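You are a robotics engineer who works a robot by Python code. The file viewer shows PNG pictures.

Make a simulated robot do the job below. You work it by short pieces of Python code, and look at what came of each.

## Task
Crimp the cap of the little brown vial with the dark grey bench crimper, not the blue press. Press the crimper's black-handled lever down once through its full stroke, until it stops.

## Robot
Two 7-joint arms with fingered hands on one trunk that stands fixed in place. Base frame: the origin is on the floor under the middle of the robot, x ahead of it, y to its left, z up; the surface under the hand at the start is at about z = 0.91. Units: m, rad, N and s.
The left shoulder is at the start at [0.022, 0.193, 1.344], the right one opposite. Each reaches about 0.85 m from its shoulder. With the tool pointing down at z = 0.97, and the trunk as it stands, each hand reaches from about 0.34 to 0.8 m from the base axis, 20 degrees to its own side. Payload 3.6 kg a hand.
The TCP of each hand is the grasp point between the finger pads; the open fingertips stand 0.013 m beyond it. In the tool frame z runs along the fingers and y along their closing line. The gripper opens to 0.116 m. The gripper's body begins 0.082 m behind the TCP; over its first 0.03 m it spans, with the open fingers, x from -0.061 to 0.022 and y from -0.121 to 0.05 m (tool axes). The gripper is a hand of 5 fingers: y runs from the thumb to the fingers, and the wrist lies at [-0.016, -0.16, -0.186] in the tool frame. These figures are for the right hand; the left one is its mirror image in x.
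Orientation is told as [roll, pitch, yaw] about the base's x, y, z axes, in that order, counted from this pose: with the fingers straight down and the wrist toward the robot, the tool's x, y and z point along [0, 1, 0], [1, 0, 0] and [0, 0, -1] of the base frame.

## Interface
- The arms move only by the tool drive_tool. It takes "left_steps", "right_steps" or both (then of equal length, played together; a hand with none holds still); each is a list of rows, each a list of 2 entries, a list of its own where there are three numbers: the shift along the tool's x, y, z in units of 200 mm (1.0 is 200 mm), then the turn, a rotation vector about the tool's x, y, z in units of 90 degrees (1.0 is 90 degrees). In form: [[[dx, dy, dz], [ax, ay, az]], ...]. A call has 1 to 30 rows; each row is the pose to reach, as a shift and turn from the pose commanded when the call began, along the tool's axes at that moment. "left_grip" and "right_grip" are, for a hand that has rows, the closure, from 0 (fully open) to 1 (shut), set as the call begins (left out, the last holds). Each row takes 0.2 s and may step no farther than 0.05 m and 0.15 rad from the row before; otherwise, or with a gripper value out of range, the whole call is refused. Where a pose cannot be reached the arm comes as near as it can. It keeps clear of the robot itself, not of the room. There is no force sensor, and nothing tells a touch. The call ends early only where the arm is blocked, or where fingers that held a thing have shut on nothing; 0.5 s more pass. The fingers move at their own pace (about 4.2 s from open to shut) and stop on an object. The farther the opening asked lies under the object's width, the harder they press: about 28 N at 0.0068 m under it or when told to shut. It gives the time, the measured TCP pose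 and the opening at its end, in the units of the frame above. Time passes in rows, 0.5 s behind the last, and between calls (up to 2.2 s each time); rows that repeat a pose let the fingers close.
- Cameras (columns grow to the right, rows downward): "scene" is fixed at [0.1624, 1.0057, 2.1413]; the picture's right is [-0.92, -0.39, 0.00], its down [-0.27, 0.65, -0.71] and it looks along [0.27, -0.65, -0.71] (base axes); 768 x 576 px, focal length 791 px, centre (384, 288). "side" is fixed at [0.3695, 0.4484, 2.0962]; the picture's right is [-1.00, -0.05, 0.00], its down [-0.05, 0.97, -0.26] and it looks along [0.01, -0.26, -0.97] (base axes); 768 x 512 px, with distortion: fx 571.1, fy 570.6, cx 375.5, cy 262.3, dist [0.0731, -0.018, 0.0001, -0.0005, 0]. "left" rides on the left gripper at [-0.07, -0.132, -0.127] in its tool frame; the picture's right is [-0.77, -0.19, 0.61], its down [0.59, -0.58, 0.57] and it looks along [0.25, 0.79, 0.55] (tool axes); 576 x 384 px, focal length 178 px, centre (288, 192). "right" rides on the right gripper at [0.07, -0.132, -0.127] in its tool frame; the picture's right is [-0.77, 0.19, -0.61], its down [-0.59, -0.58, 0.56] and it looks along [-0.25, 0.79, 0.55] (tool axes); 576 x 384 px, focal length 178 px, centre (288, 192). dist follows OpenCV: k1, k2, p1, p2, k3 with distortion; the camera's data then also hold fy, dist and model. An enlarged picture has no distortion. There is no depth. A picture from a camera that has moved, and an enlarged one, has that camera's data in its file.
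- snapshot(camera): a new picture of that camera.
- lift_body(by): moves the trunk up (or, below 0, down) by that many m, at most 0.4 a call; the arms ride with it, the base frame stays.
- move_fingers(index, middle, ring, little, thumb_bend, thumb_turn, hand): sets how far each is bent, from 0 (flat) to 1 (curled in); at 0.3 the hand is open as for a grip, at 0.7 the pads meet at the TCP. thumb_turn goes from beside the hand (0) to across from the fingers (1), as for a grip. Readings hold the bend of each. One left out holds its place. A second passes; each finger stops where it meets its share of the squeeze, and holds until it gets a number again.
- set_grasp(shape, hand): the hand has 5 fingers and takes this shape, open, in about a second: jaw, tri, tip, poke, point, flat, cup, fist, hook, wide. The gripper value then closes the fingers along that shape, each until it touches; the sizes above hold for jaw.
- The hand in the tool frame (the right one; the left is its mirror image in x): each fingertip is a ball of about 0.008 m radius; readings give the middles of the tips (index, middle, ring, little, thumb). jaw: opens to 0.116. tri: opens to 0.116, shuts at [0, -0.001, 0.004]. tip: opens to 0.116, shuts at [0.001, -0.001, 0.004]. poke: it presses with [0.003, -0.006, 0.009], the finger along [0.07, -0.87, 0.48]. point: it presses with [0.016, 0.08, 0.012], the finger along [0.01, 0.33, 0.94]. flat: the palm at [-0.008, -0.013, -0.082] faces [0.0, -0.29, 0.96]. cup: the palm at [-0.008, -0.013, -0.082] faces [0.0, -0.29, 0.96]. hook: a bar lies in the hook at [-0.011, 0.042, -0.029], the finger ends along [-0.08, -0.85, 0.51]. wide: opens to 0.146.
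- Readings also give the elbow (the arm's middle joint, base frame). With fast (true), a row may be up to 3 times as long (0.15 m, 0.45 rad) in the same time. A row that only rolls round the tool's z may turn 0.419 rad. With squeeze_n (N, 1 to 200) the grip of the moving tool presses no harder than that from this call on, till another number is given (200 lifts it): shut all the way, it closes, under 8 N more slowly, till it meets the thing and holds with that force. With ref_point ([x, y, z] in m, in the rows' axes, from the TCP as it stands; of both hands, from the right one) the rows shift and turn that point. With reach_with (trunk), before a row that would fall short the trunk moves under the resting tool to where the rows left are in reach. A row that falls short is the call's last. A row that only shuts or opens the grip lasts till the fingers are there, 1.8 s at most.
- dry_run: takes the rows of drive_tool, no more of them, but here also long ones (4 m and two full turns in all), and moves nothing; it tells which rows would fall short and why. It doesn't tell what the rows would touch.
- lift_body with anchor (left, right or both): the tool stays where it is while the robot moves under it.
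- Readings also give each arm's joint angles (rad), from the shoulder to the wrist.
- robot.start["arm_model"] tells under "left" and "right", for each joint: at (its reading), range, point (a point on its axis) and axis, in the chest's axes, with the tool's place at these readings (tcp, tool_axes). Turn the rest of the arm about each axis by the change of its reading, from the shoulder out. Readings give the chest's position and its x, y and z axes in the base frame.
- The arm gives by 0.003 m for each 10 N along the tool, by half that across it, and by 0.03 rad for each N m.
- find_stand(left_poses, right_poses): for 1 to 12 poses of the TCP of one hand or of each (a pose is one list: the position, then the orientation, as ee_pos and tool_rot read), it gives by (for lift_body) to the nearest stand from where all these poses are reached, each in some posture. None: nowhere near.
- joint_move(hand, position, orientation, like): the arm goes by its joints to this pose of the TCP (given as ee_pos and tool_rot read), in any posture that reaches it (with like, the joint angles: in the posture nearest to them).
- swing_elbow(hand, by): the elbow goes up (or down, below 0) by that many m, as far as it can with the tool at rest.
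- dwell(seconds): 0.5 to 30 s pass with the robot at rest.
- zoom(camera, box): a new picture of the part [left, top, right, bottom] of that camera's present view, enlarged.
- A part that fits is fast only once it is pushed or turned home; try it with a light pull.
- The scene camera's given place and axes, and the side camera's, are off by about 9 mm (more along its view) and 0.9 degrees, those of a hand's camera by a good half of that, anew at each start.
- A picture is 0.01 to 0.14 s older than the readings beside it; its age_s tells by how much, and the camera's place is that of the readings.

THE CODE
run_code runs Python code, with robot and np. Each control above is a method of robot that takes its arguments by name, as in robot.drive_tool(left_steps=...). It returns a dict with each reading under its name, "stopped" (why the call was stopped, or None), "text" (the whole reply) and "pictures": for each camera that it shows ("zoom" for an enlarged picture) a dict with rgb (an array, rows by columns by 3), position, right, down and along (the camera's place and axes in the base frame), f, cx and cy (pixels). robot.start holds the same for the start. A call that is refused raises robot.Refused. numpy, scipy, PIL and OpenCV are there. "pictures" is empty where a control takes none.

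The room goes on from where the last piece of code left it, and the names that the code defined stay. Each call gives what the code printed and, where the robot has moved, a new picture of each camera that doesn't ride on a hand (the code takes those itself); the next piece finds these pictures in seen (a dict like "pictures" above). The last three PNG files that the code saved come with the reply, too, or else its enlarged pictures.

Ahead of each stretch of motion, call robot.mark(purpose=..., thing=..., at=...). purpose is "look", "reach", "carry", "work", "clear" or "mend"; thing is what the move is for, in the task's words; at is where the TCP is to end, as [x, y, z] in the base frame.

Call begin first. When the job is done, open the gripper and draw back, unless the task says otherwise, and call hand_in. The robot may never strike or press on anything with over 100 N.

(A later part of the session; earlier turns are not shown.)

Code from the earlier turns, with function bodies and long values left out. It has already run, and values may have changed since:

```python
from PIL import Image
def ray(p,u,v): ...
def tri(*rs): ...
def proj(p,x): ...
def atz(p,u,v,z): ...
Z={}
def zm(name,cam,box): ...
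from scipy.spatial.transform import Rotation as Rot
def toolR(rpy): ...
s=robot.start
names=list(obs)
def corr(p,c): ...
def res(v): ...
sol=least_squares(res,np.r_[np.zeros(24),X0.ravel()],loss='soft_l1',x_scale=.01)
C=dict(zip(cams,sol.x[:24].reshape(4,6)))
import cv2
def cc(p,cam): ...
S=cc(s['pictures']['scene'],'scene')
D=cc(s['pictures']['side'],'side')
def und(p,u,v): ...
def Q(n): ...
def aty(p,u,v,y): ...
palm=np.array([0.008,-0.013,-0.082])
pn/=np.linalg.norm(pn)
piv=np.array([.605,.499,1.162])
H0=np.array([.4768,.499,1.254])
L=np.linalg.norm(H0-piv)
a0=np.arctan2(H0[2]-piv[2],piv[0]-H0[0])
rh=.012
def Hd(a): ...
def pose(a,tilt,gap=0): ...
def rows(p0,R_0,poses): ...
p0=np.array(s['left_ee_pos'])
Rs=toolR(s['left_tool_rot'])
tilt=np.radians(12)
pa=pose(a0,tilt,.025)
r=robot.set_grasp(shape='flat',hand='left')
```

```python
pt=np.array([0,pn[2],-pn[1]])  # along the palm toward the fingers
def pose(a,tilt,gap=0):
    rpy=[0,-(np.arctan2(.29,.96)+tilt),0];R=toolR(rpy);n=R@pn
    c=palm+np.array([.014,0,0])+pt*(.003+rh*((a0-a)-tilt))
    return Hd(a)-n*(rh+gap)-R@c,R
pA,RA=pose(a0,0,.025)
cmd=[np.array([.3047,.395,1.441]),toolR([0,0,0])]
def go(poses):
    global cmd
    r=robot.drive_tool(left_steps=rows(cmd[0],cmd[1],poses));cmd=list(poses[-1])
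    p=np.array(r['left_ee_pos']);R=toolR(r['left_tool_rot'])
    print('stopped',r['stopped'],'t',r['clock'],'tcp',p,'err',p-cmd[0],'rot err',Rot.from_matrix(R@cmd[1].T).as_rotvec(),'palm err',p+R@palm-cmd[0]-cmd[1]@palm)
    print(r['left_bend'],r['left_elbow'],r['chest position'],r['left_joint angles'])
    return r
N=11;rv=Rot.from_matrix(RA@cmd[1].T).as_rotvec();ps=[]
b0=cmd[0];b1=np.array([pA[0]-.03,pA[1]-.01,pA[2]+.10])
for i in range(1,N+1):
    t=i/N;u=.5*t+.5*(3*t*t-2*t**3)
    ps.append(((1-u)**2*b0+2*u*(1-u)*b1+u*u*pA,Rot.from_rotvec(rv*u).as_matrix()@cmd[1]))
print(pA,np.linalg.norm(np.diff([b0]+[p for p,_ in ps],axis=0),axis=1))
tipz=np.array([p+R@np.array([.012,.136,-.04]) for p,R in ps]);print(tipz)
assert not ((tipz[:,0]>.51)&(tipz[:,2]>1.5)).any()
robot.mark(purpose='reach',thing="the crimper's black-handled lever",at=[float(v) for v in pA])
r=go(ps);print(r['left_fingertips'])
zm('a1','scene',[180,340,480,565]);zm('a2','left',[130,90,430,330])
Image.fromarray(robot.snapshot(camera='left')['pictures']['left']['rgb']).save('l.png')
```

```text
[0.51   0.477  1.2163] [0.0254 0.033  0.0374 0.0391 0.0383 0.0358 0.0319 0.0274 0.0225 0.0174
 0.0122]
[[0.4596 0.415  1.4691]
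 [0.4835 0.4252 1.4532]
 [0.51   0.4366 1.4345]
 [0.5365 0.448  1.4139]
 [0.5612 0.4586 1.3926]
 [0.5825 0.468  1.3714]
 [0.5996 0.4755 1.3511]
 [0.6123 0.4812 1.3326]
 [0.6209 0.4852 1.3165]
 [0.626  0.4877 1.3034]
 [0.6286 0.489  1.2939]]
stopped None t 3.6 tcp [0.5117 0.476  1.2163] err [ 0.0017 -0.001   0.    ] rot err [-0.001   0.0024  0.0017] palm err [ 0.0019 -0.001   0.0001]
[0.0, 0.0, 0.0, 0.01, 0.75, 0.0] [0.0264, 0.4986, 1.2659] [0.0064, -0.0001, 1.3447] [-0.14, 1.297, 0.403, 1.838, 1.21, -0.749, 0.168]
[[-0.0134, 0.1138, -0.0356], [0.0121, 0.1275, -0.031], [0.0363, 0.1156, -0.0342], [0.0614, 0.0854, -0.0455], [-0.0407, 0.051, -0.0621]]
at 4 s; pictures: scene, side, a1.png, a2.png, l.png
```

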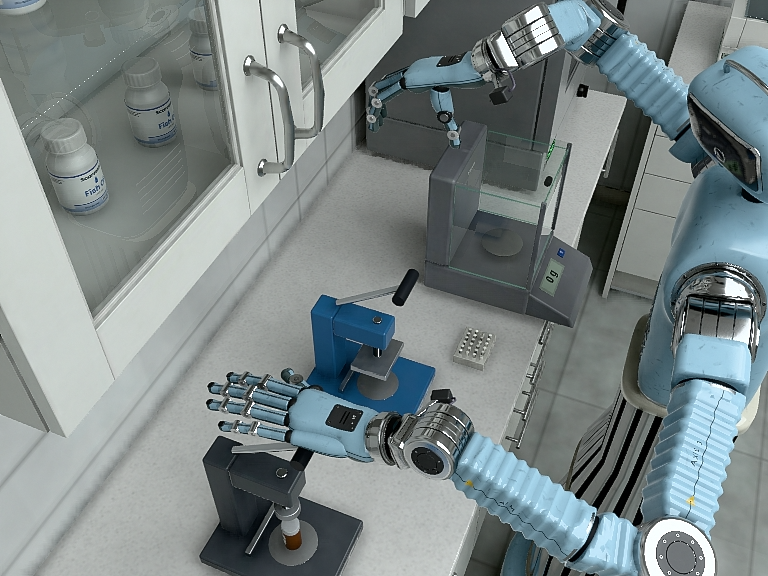

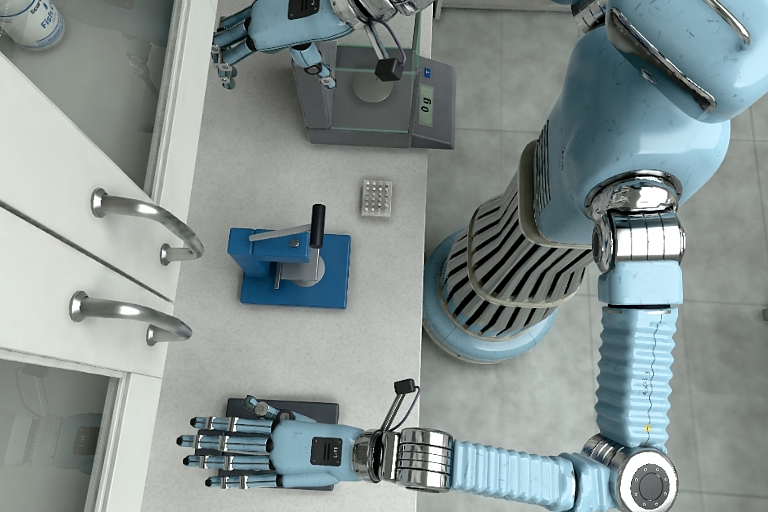

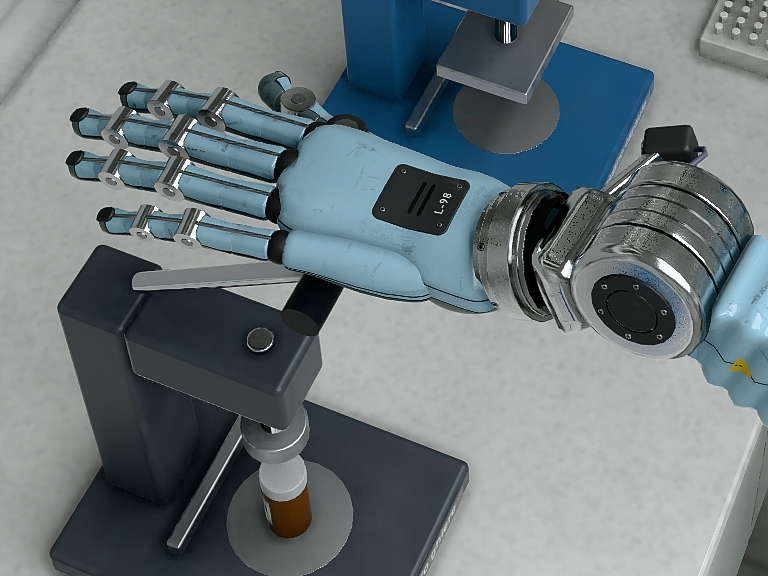

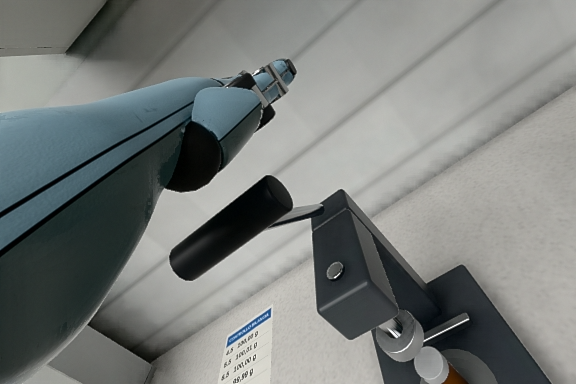

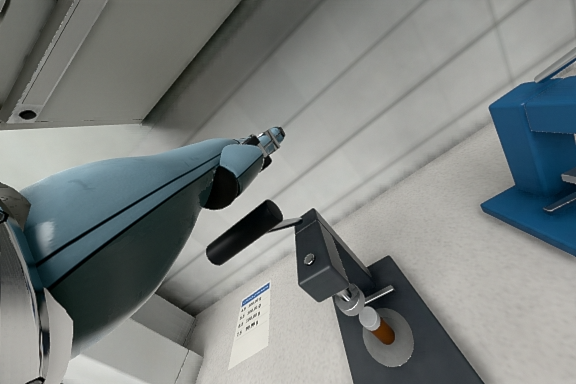

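```python
zm('a3','left',[195,170,375,290]);zm('a4','left',[270,190,345,240])
Rnow=toolR(r['left_tool_rot'])
for n in Z: Z[n].setdefault('dR',np.eye(3))
for n in('a2','a3','a4'): Z[n]['dR']=Rnow@Rs.T
def corr2(p,c): return corr(p,np.r_[p['dR']@c[:3],p['dR']@c[3:]])
Xs=dict(zip(names,sol.x[24:].reshape(-1,3)))
for n in('a3','a4'):
    q=corr2(Z[n],C['left']);im=Z[n]['rgb'].copy()
    for k in('hL','hR','gram','lend','gcBL','gcBR','ghFL'):
        uv=proj(q,Xs[k]);print(n,k,uv.round());cv2.circle(im,tuple(int(v) for v in uv),2,(255,0,0),-1)
    Image.fromarray(im).save(n+'.png')
```

```text
a3 hL [ 63. 272.]
a3 hR [244. 131.]
a3 gram [365. 285.]
a3 lend [331. 160.]
a3 gcBL [315. 167.]
a3 gcBR [379. 124.]
a3 ghFL [328. 370.]
a4 hL [-425.  499.]
a4 hR [ 11. 161.]
a4 gram [299. 530.]
a4 lend [217. 231.]
a4 gcBL [181. 246.]
a4 gcBR [333. 144.]
a4 ghFL [211. 735.]
at 4 s; pictures: a3.png, a4.png
```

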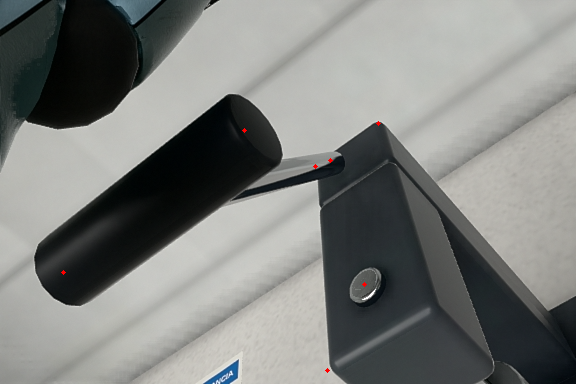

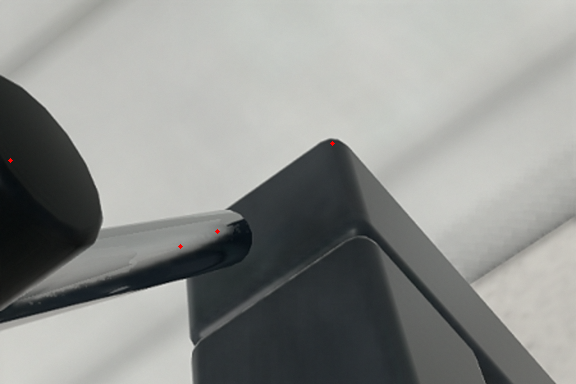

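```python
def Q(n): return corr2(Z[n],C[Z[n]['cam']])
pv,e=tri(ray(Q('sp'),124,275),ray(Q('a4'),229,238));print('pivot',pv,e)
hr,e=tri(ray(Q('P1'),484,81),ray(Q('a3'),255,130));print('hR',hr,e)
piv=np.array([pv[0],.499,pv[2]]);assert np.linalg.norm(piv-[.605,.499,1.162])<.007
L=np.linalg.norm(H0-piv);a0=np.arctan2(H0[2]-piv[2],piv[0]-H0[0]);print(L,np.degrees(a0))
def tl(a): return np.radians(15)*(a0-a)/a0
def ap(d): a=np.radians(d);return pose(a,tl(a))
robot.mark(purpose='work',thing="the crimper's black-handled lever",at=[float(v) for v in ap(0)[0]])
r=go([pose(a0,0,g) for g in(.017,.009,.001)]+[ap(d) for d in(32,29,26,23,20)])
def look():
    R=toolR(r['left_tool_rot'])
    zm('b1','scene',[190,370,450,565])['dR']=np.eye(3)
    zm('b2','scene',[240,475,350,565])['dR']=np.eye(3)
    zm('b3','left',[130,90,430,350])['dR']=R@Rs.T
look()
```

```text
pivot [0.6047 0.4977 1.1638] [np.float64(0.0003306451703876119), np.float64(0.00033064517038767236)]
hR [0.4777 0.4637 1.2524] [np.float64(0.0003050878698622653), np.float64(0.0003050878698620873)]
0.156475336234814 35.18368929165523
stopped None t 5.7 tcp [0.4968 0.4759 1.1605] err [ 0.0009 -0.0011  0.0019] rot err [0.0046 0.0034 0.005 ] palm err [ 0.0011 -0.0016  0.0021]
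[0.0, 0.0, 0.0, 0.01, 0.69, 0.0] [-0.0073, 0.4756, 1.213] [0.0063, -0.0005, 1.3446] [-0.257, 1.105, 0.396, 1.887, 1.091, -0.555, 0.084]
at 6 s; pictures: scene, side, b1.png, b2.png, b3.png
```

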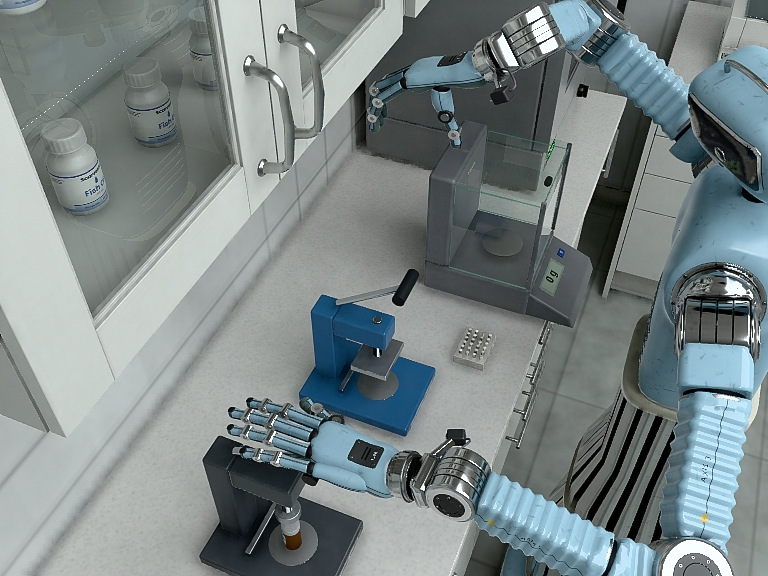

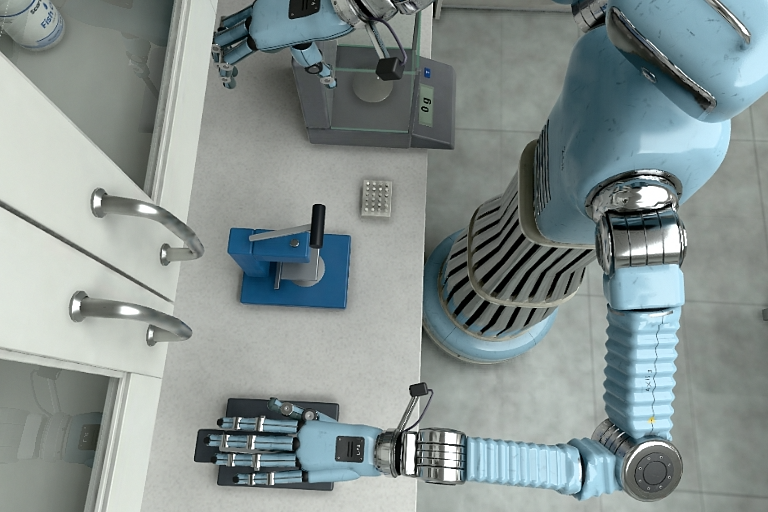

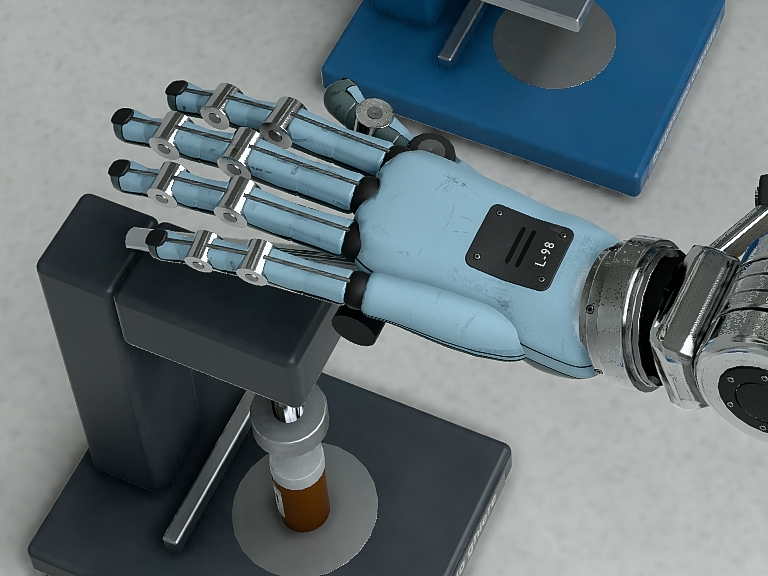

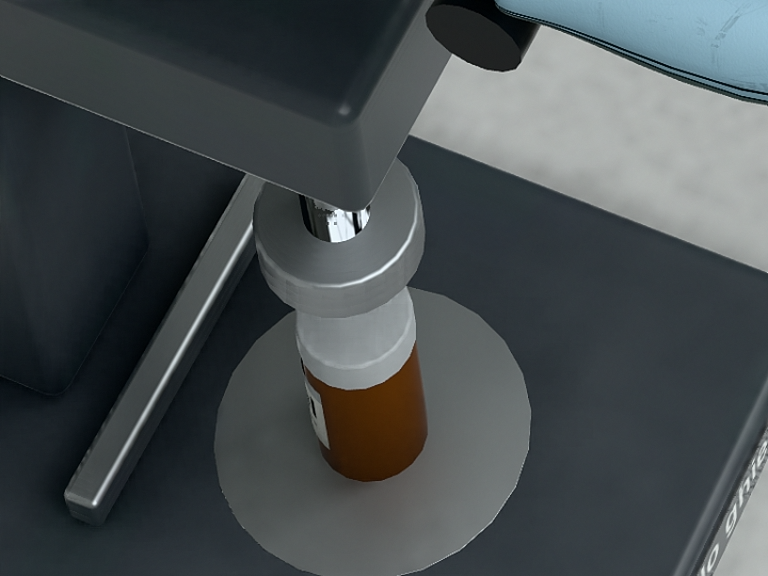

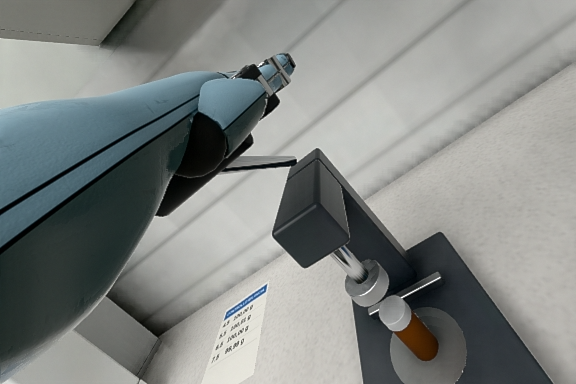

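```python
h=aty(Q('b2'),474,36,.5338);print(h,np.degrees(np.arctan2(h[2]-piv[2],piv[0]-h[0])),np.hypot(h[2]-piv[2],piv[0]-h[0]))
def diez(n):
    g=Z[n]['rgb'].astype(float).mean(2)
    return g
for n in('sv','b2'):
    g=diez(n);col=g[245:340,345:352].mean(1);print(n,245+col.argmax())
print(aty(Q('sv'),335,263,.518),aty(Q('b2'),338,286,.518),aty(Q('sv'),338,295,.518),aty(Q('b2'),341,317,.518))
print(r['left_fingertips'])
p=np.array(r['left_ee_pos']);R=toolR(r['left_tool_rot']);ht=R.T@(np.array([h[0],.499,h[2]])-p);print(ht,(ht-palm)@pn,(ht-palm)@pt)
```

```text
[0.462  0.5338 1.2278] 24.12458054335975 0.15637205108816848
sv 260
b2 284
[0.5176 0.518  1.069 ] [0.5179 0.518  1.0581] [0.5183 0.518  1.0535] [0.5186 0.518  1.0429]
[[-0.0134, 0.1138, -0.0356], [0.0121, 0.1275, -0.031], [0.0363, 0.1156, -0.0342], [0.0614, 0.0854, -0.0455], [-0.0418, 0.0509, -0.0614]]
[ 0.0236 -0.0056 -0.0754] 0.004198563395963112 0.009001632217490896
at 6 s; pictures: none, as the robot has not moved
```

```python
a1=np.radians(24.1);t1=tl(np.radians(20))
hc=cmd[1].T@(Hd(a1)-cmd[0]);print(hc)
def ap(d):
    a=np.radians(d);tilt=np.interp(a,[np.radians(-30),0,a1],[np.radians(50),np.radians(20),t1])
    R=toolR([0,-(np.arctan2(.29,.96)+tilt),0])
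    c=hc+pt*rh*((a1-a)-(tilt-t1))
    return Hd(a)-R@c,R
print(robot.dry_run(left_steps=rows(cmd[0],cmd[1],[ap(d) for d in(15,5,0,-5,-10,-15,-20)]))['text'])
robot.mark(purpose='work',thing="the crimper's black-handled lever",at=[float(v) for v in ap(-13)[0]])
r=go([ap(d) for d in(21,17.5,14,10.5,7,4,1,-1)]);look()
```

```text
[ 0.022  -0.0039 -0.077 ]
every row is in reach
left fingertips at the last pose, as now bent (base frame): [[0.555, 0.463, 1.185], [0.567, 0.488, 1.194], [0.557, 0.512, 1.186], [0.532, 0.537, 1.167], [0.498, 0.435, 1.147]]
stopped None t 8.0 tcp [0.4967 0.4757 1.1029] err [ 0.0003 -0.0013  0.001 ] rot err [ 0.0032 -0.0021  0.0005] palm err [ 0.0001 -0.0015  0.0009]
[0.0, 0.0, 0.0, 0.01, 0.8, 0.01] [-0.0245, 0.4696, 1.2061] [0.0049, 0.0001, 1.344] [-0.335, 1.082, 0.126, 1.759, 1.265, 0.07, -0.178]
at 8 s; pictures: scene, side, b1.png, b2.png, b3.png
```

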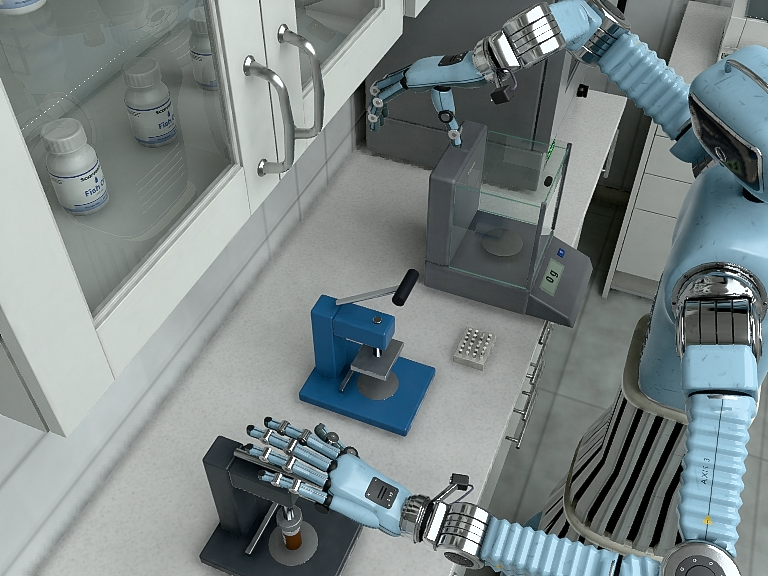

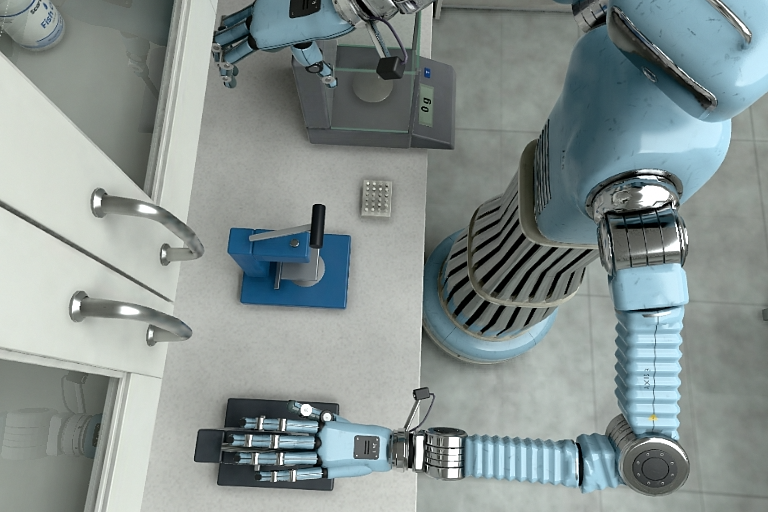

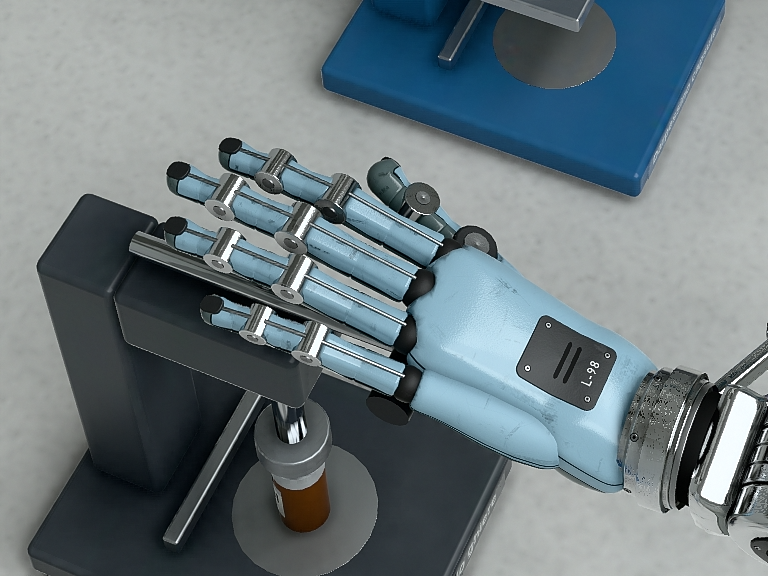

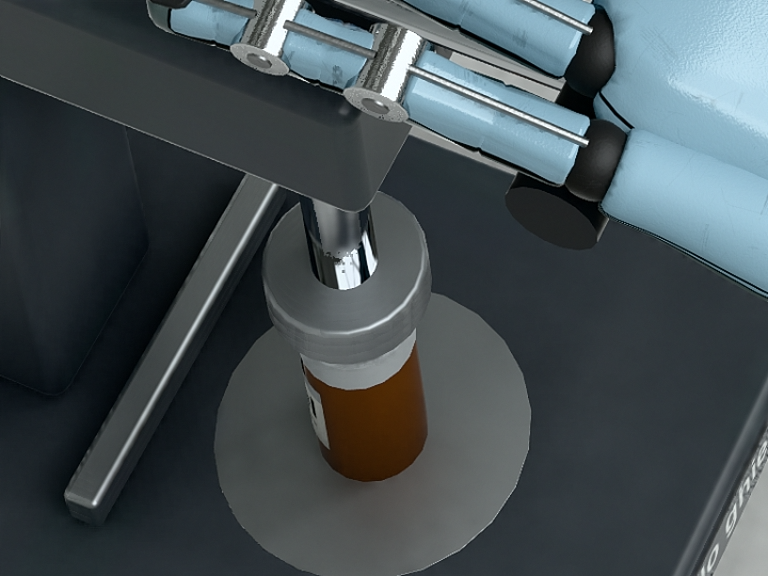

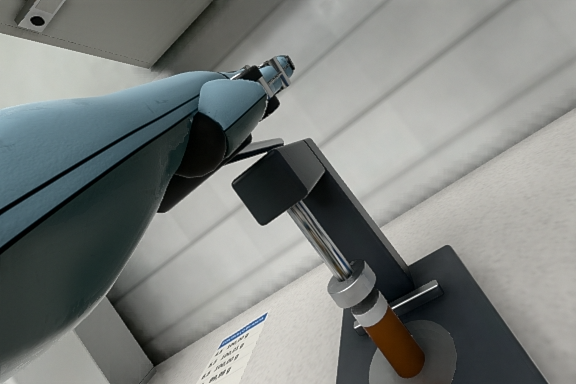

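```python
def meas(hu,hv,du,dv):
    h=aty(Q('b2'),hu,hv,.5338);print(h,'angle',np.degrees(np.arctan2(h[2]-piv[2],piv[0]-h[0])),np.hypot(h[2]-piv[2],piv[0]-h[0]))
    print('die travel',aty(Q('sv'),338,295,.518)-aty(Q('b2'),du,dv,.518))
    p=np.array(r['left_ee_pos']);R=toolR(r['left_tool_rot']);ht=R.T@(np.array([h[0],.499,h[2]])-p);print(ht,(ht-palm)@pn,(ht-palm)@pt)
meas(552,218,347,364)
```

```text
[0.4484 0.5338 1.1636] angle -0.08490008858610618 0.15631503580596864
die travel [-0.0009  0.      0.0339]
[ 0.0235 -0.0008 -0.0775] 0.0007670383929376009 0.012936399656372825
at 8 s; pictures: none, as the robot has not moved
```

```python
r=go([ap(d) for d in(-3.5,-6,-8.5)]);look()
```

```text
stopped None t 9.1 tcp [0.5049 0.4755 1.0914] err [-0.0006 -0.0015  0.0031] rot err [ 0.0077 -0.0062  0.0088] palm err [-0.0009 -0.0025  0.0028]
[0.0, 0.0, 0.0, 0.01, 0.77, 0.0] [-0.0108, 0.4701, 1.2025] [0.0048, 0.0003, 1.344] [-0.271, 1.107, -0.063, 1.649, 1.162, 0.361, -0.079]
at 9 s; pictures: scene, side, b1.png, b2.png, b3.png
```

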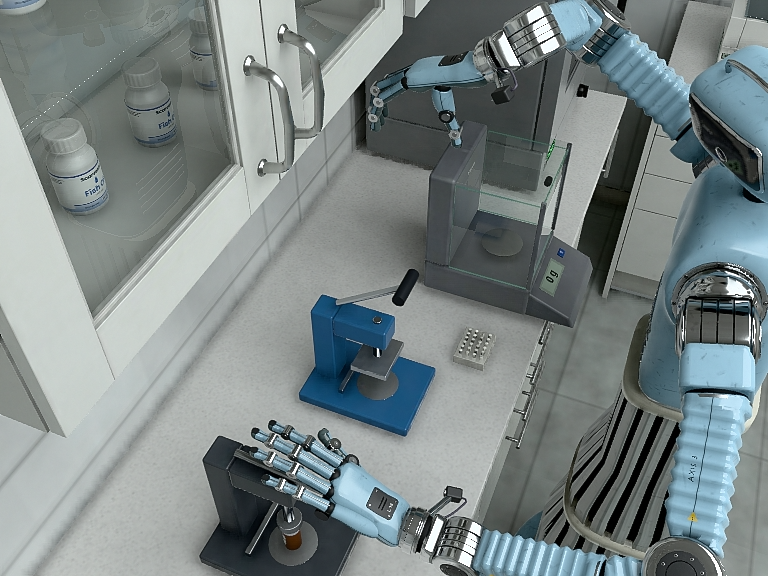

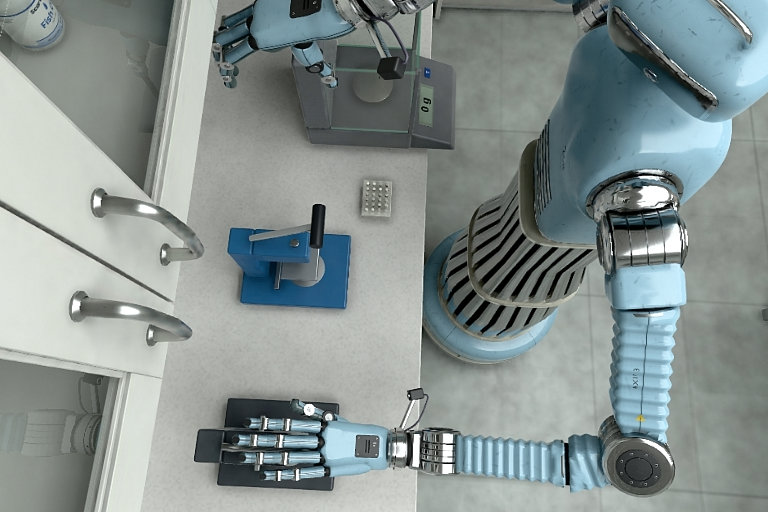

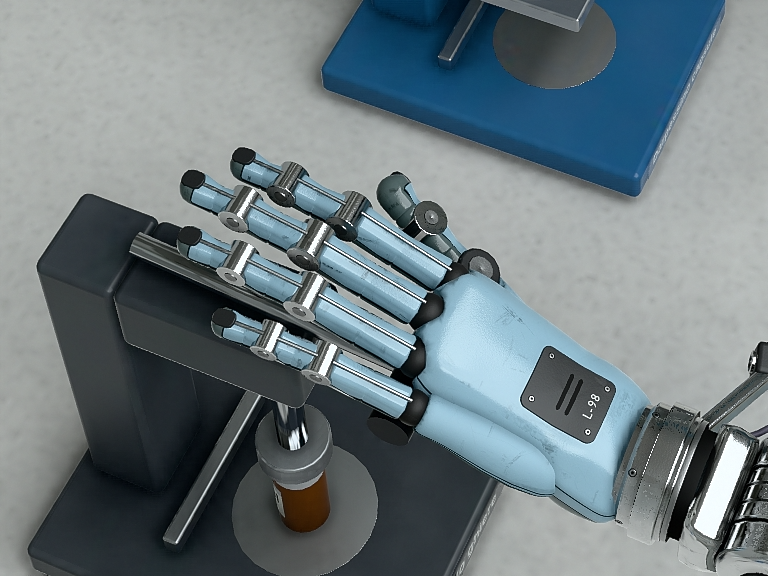

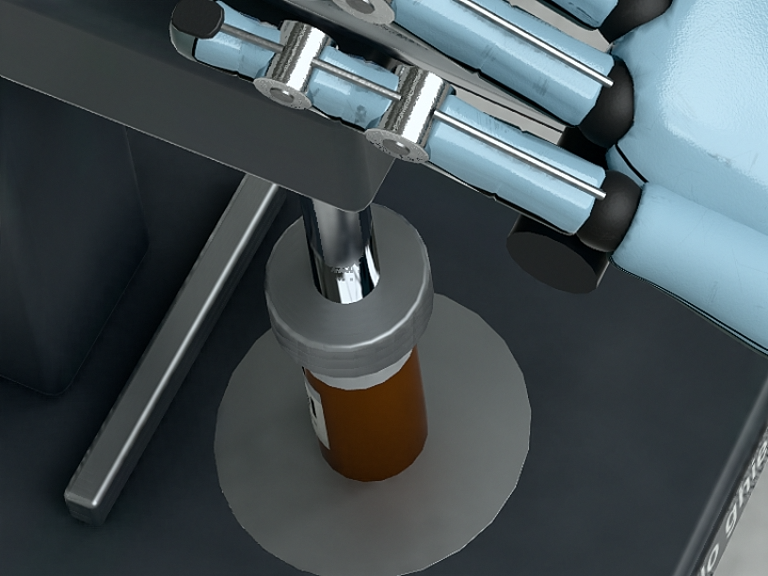

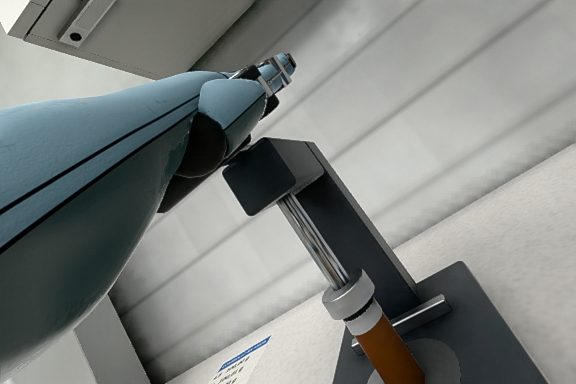

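```python
meas(554,261,349,377)
zm('c0','left',[285,255,365,335])
r=go([ap(d) for d in(-10.5,-12.5)]);look()
zm('c1','left',[285,250,365,330]);
Image.fromarray(np.hstack([Z['c0']['rgb'],Z['c1']['rgb']])).save('c.png')
Image.fromarray(Z['b2']['rgb']).save('b2.png');Image.fromarray(Z['b3']['rgb']).save('b3.png')
```

```text
[0.4491 0.5338 1.1448] angle -6.969798460066277 0.1567662559282292
die travel [-0.001   0.      0.0404]
[ 0.0244 -0.0008 -0.077 ] 0.0012786897385273243 0.013144783505169441
stopped None t 10.0 tcp [0.5089 0.4747 1.0841] err [-0.0021 -0.0023  0.0026] rot err [ 0.0046 -0.0034  0.0033] palm err [-0.0022 -0.0027  0.0024]
[0.0, 0.0, 0.0, 0.01, 0.69, 0.01] [-0.0024, 0.4652, 1.1949] [0.0046, -0.0002, 1.344] [-0.22, 1.086, -0.141, 1.576, 1.094, 0.482, -0.024]
at 10 s; pictures: scene, side, c.png, b2.png, b3.png
```

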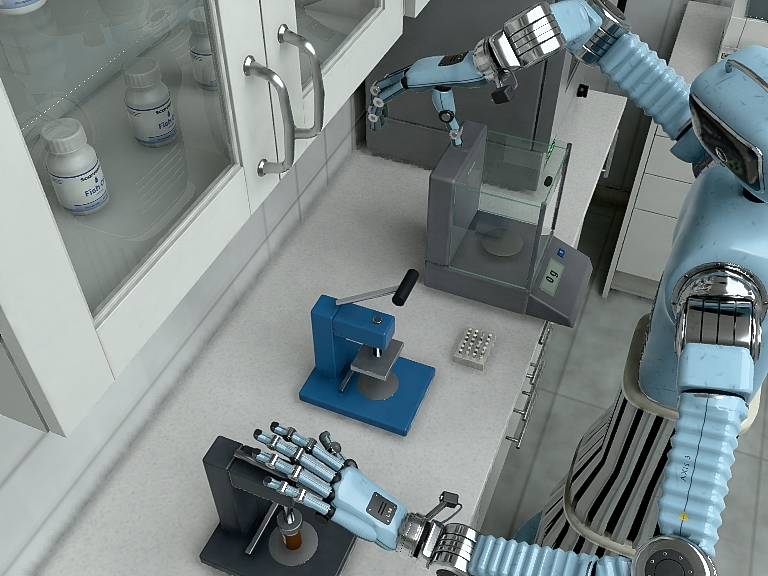

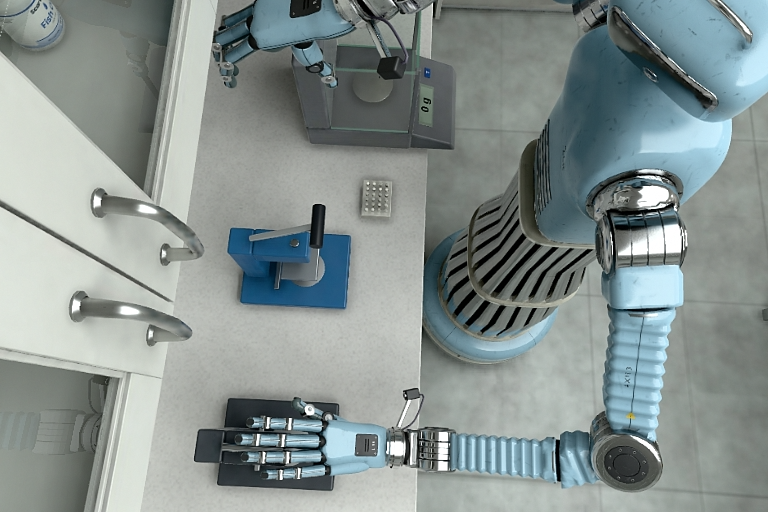

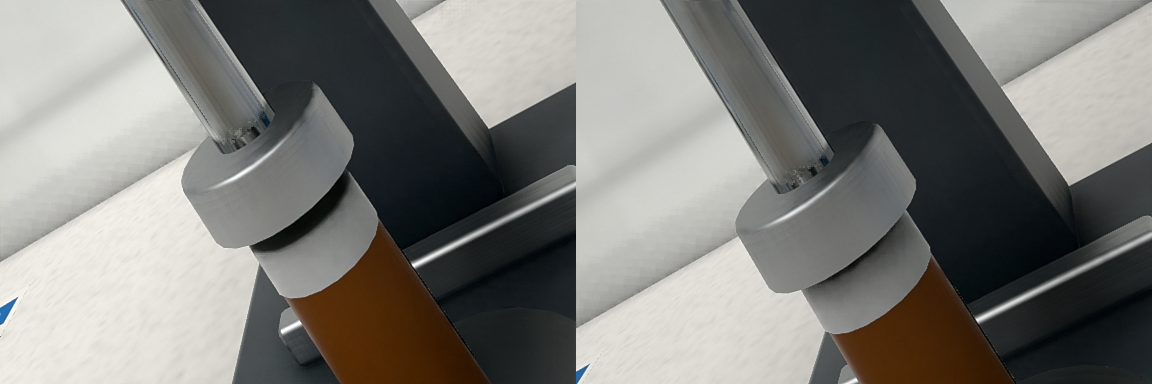

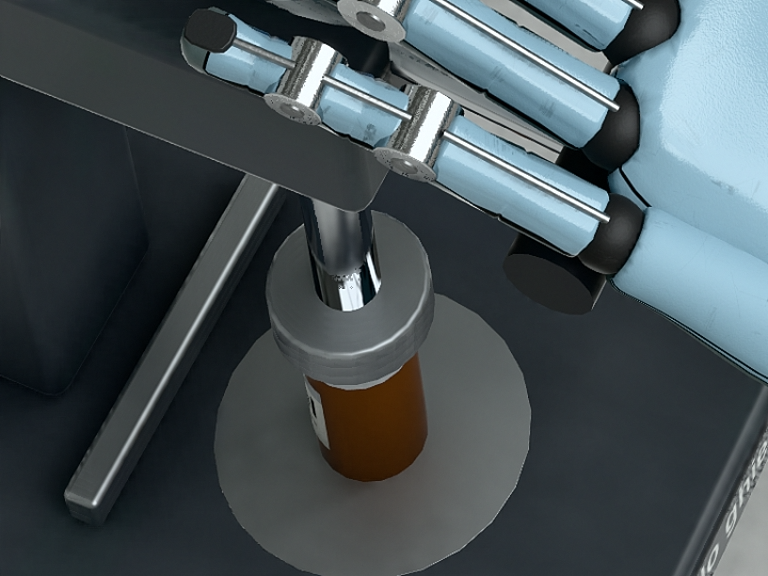

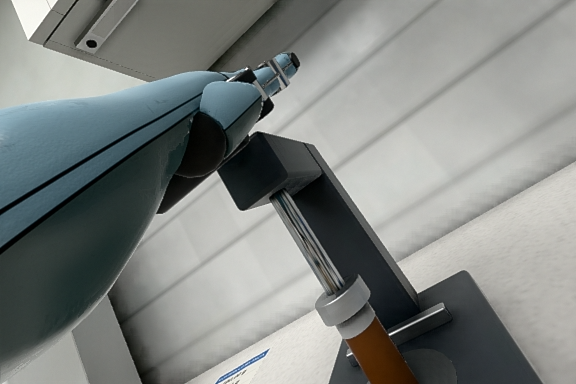

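```python
meas(549,284,350,385)
prev=Z['b2']['rgb'].copy()
Rk=cmd[1].copy();ck=Rk.T@(Hd(np.radians(-12.5))-cmd[0])
def ap2(d): return Hd(np.radians(d))-Rk@ck,Rk
r=go([ap2(d) for d in(-13.8,-15)]);look()
zm('c2','left',[285,245,365,325]);
Image.fromarray(np.hstack([Z['c1']['rgb'],Z['c2']['rgb']])).save('c.png')
Image.fromarray(Z['b2']['rgb']).save('b2.png');Image.fromarray(Z['b3']['rgb']).save('b3.png');print(r['left_fingertips'])
```

```text
[0.451  0.5338 1.1335] angle -11.171136564791134 0.15666533433976482
die travel [-0.0011  0.      0.0445]
[ 0.0247 -0.0001 -0.076 ] 0.0020331881246718956 0.014109443752622781
stopped None t 10.9 tcp [0.5095 0.4752 1.0775] err [-0.0031 -0.0018  0.0026] rot err [ 0.0058 -0.0034  0.0028] palm err [-0.0033 -0.0023  0.0024]
[0.0, 0.0, 0.0, 0.0, 0.82, 0.0] [0.0021, 0.4662, 1.1925] [0.0045, -0.0012, 1.345] [-0.202, 1.082, -0.166, 1.548, 1.077, 0.499, -0.007]
[[-0.0134, 0.1138, -0.0356], [0.0121, 0.1275, -0.031], [0.0363, 0.1156, -0.0342], [0.0608, 0.087, -0.0475], [-0.0382, 0.0517, -0.0633]]
at 11 s; pictures: scene, side, c.png, b2.png, b3.png
```

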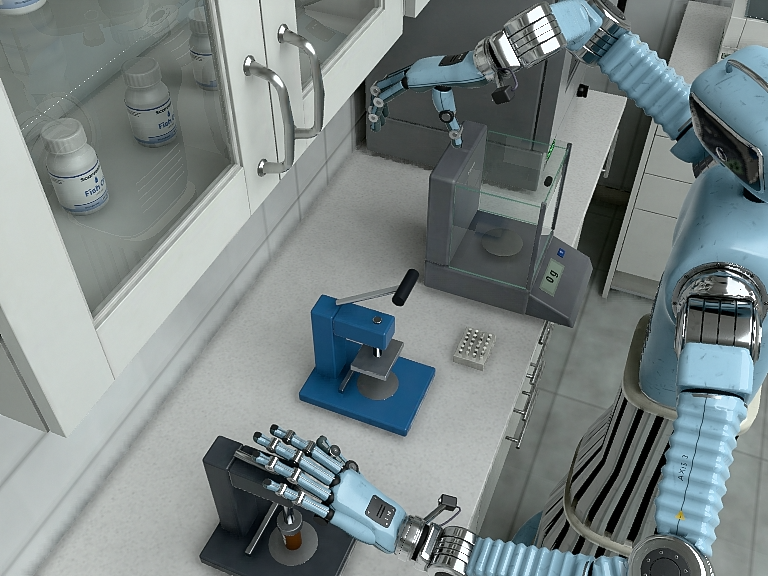

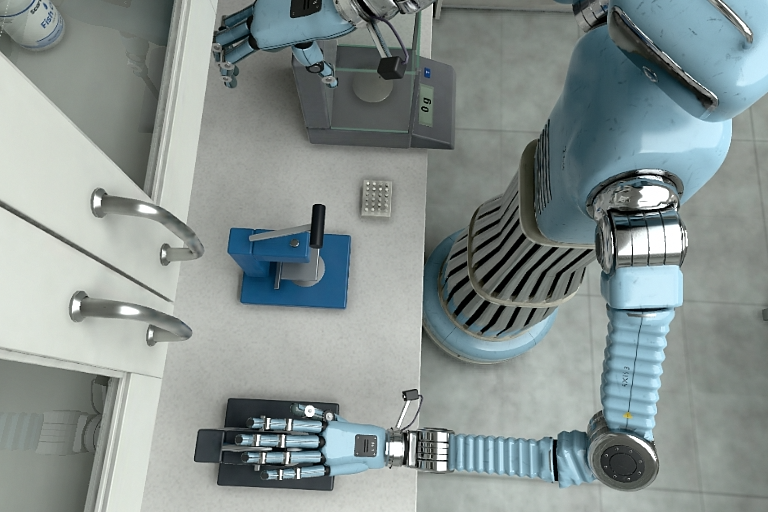

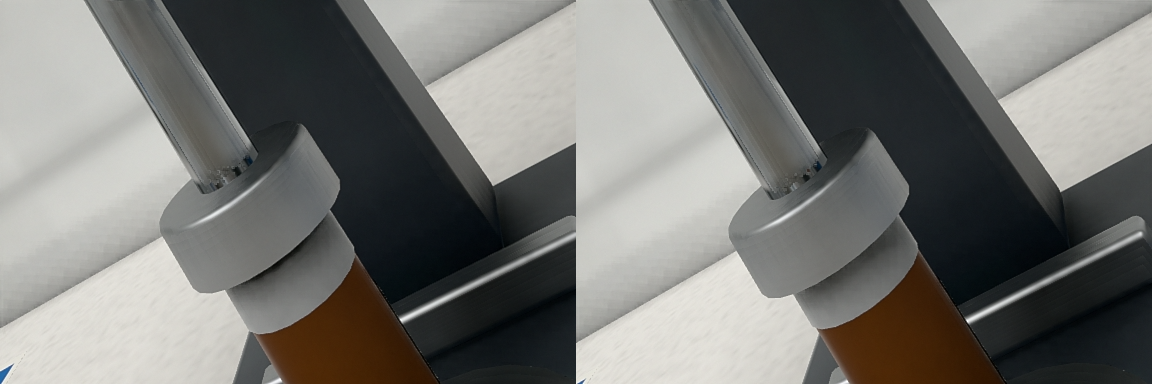

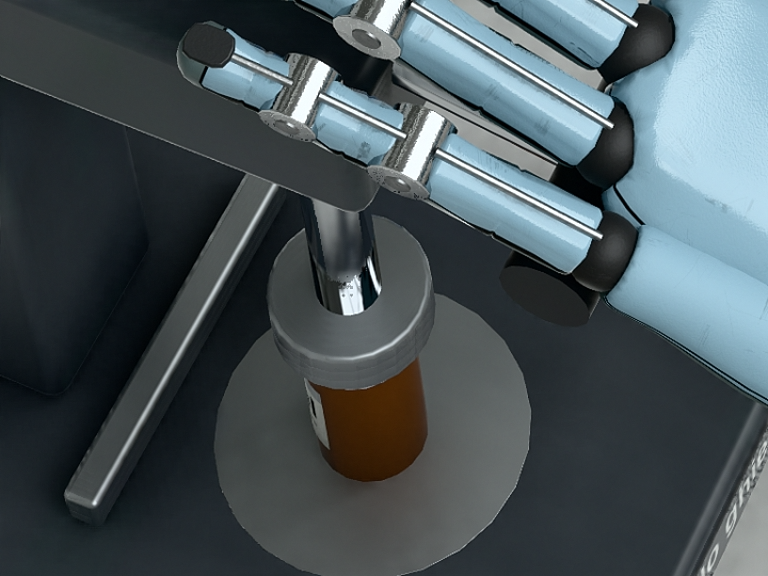

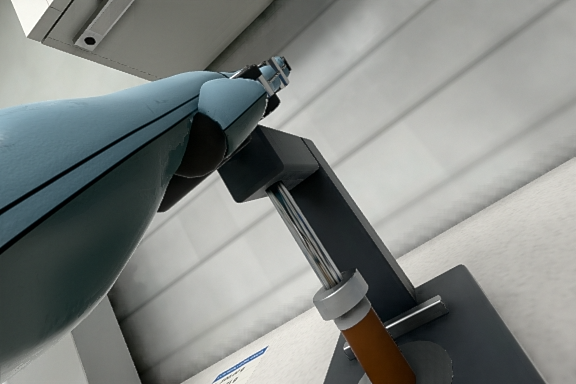

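```python
meas(545,296,351,389)
for nm,a,b in (('ring pip',(226,292),(208,343)),('ring dip',(162,307),(143,340)),('ring mcp',(343,268),(335,322))):
    x,e=tri(ray(Q('f1'),*a),ray(Q('f2'),*b));xt=Rs.T@(x-p0);print(nm,xt,(xt-palm)@pt,(xt-palm)@pn,e[0])
edge=np.array([.502,.499,1.150])
p=np.array(r['left_ee_pos']);R=toolR(r['left_tool_rot']);et=R.T@(edge-p)-palm;print('edge now',et@pt,et@pn)
for d in(-16,-18,-20,-22,-25):
    p,R=ap(d);et=R.T@(edge-p-np.array([-.003,0,.0026]))-palm;print(d,et@pt,et@pn)
```

```text
[0.4524 0.5338 1.1273] angle -13.504519717049044 0.15666789645359164
die travel [-0.001   0.      0.0464]
[ 0.0243  0.0007 -0.0756] 0.0021524705713150973 0.014921656084227585
ring pip [ 0.042   0.0645 -0.0688] 0.07802617347580876 -0.009790176880252084 0.0018226547563344616
ring dip [ 0.0417  0.0945 -0.0471] 0.11298311380580689 0.0023492093506879714 0.0018286787433816915
ring mcp [ 0.0321  0.0136 -0.0941] 0.02196500775276243 -0.01927578179382189 0.00092490434007194
edge now 0.06898977203238843 0.009828464750402569
-16 0.0691107351666945 0.010385608603717877
-18 0.07074656369711142 0.007261343513421176
-20 0.07249043100420292 0.004196071233405432
-22 0.0743402124542772 0.001193526325775566
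-25 0.07730850912428008 -0.003184697030454547
at 11 s; pictures: none, as the robot has not moved
```

```python
def ap3(d):
    dt=np.radians(min(1.6*(-15-d),12));R=Rot.from_rotvec([0,-dt,0]).as_matrix()@Rk
    c=ck+pt*rh*(np.radians(-15-d)-dt)
    return Hd(np.radians(d))-R@c,R
r=go([ap3(d) for d in(-16.8,-18.5)]);look()
zm('c3','left',[285,245,365,325]);
Image.fromarray(np.hstack([Z['c2']['rgb'],Z['c3']['rgb']])).save('c.png')
Image.fromarray(Z['b2']['rgb']).save('b2.png');Image.fromarray(Z['b3']['rgb']).save('b3.png');print(r['left_fingertips'])
```

```text
stopped None t 11.8 tcp [0.5145 0.4758 1.0821] err [-0.0056 -0.0012  0.0101] rot err [0.0092 0.0023 0.0051] palm err [-0.0056 -0.0019  0.0103]
[0.0, 0.0, 0.0, 0.0, 0.7, 0.0] [0.0133, 0.4566, 1.1803] [0.0025, -0.0015, 1.3437] [-0.148, 1.044, -0.211, 1.473, 1.019, 0.614, 0.024]
[[-0.0134, 0.1138, -0.0356], [0.0121, 0.1275, -0.031], [0.0363, 0.1156, -0.0342], [0.0608, 0.087, -0.0475], [-0.0442, 0.0501, -0.0618]]
at 12 s; pictures: scene, side, c.png, b2.png, b3.png
```

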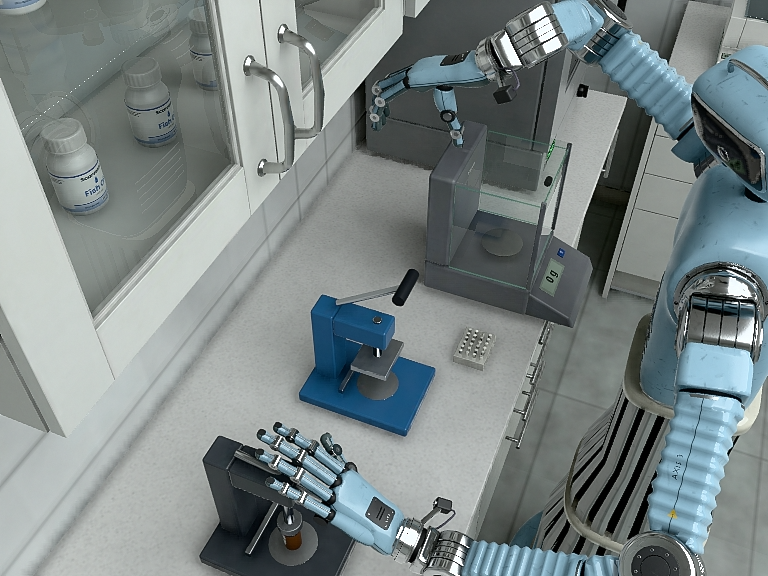

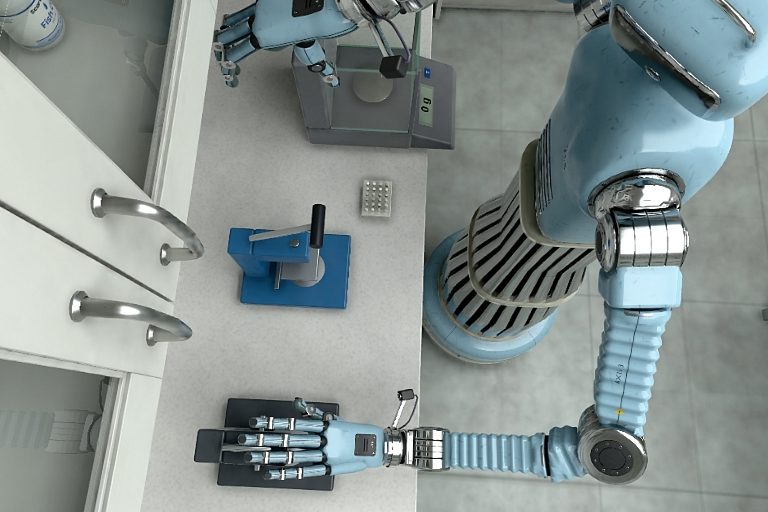

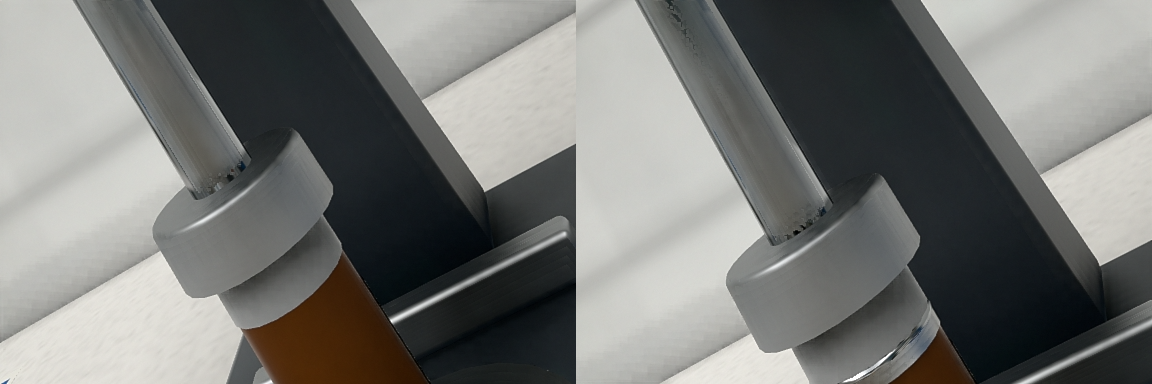

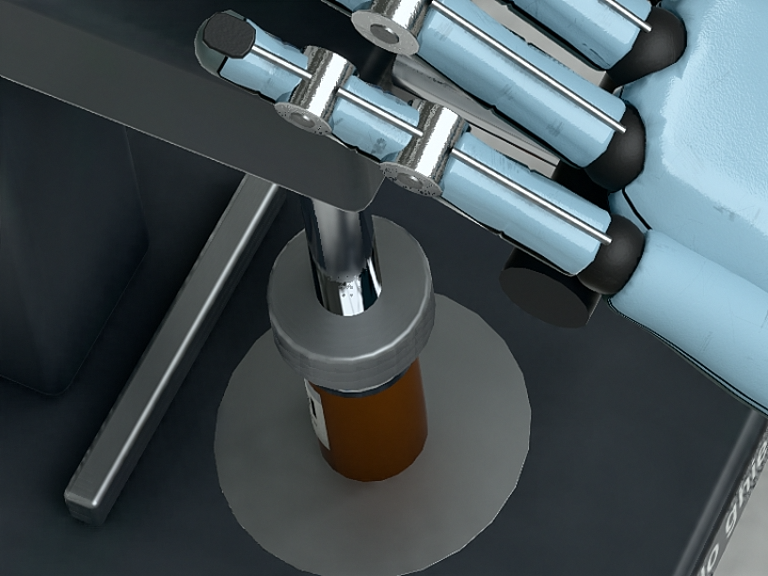

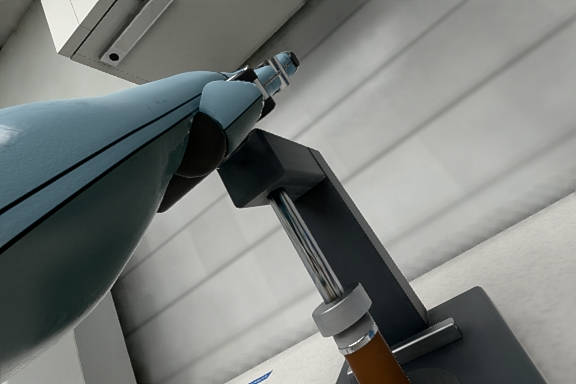

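```python
meas(545,297,351,390)
pe,Re=ap(35.2)
back=[ap3(-15)]+[ap(d) for d in(-10,-3,5,13,21,29,35.2)]+[(pe+np.array(o),Re) for o in([0,0,.025],[-.015,0,.055],[-.05,-.005,.08],[-.09,-.01,.095],[-.13,-.015,.103],[-.16,-.02,.107],[-.175,-.02,.108])]
print(robot.dry_run(left_steps=rows(cmd[0],cmd[1],back))['text'])
robot.mark(purpose='clear',thing="the crimper's black-handled lever",at=[float(v) for v in back[-1][0]])
r=go(back);print(r['left_width'])
zm('e1','scene',[180,400,400,576]);zm('e2','scene',[240,475,350,565])
q=robot.snapshot(camera='left')['pictures']['left'];u,v=proj(q,[.529,.499,1.0]);print(u,v)
zm('e3','left',[int(u-45),int(v-30),int(u+45),int(v+30)]);
```

```text
[0.4524 0.5338 1.1268] angle -13.671141970670382 0.15674759522060863
die travel [-0.0011  0.      0.0469]
[ 0.0239  0.0006 -0.0763] 0.0015328389946163959 0.0146421497094142
every row is in reach
left fingertips at the last pose, as now bent (base frame): [[0.429, 0.443, 1.371], [0.444, 0.468, 1.372], [0.431, 0.492, 1.371], [0.4, 0.517, 1.37], [0.36, 0.412, 1.369]]
stopped None t 15.3 tcp [0.338  0.4559 1.2927] err [-0.0001 -0.0011 -0.0004] rot err [ 0.     -0.0067  0.003 ] palm err [-0.0006 -0.0012 -0.0007]
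[0.0, 0.0, 0.0, 0.01, 0.69, 0.0] [-0.1072, 0.4487, 1.2168] [0.0047, 0.001, 1.342] [-0.576, 0.935, 1.182, 2.288, 1.466, -1.018, 0.03]
0.1079
354.41107041801206 282.22676925561166
at 15 s; pictures: scene, side, e1.png, e2.png, e3.png
```

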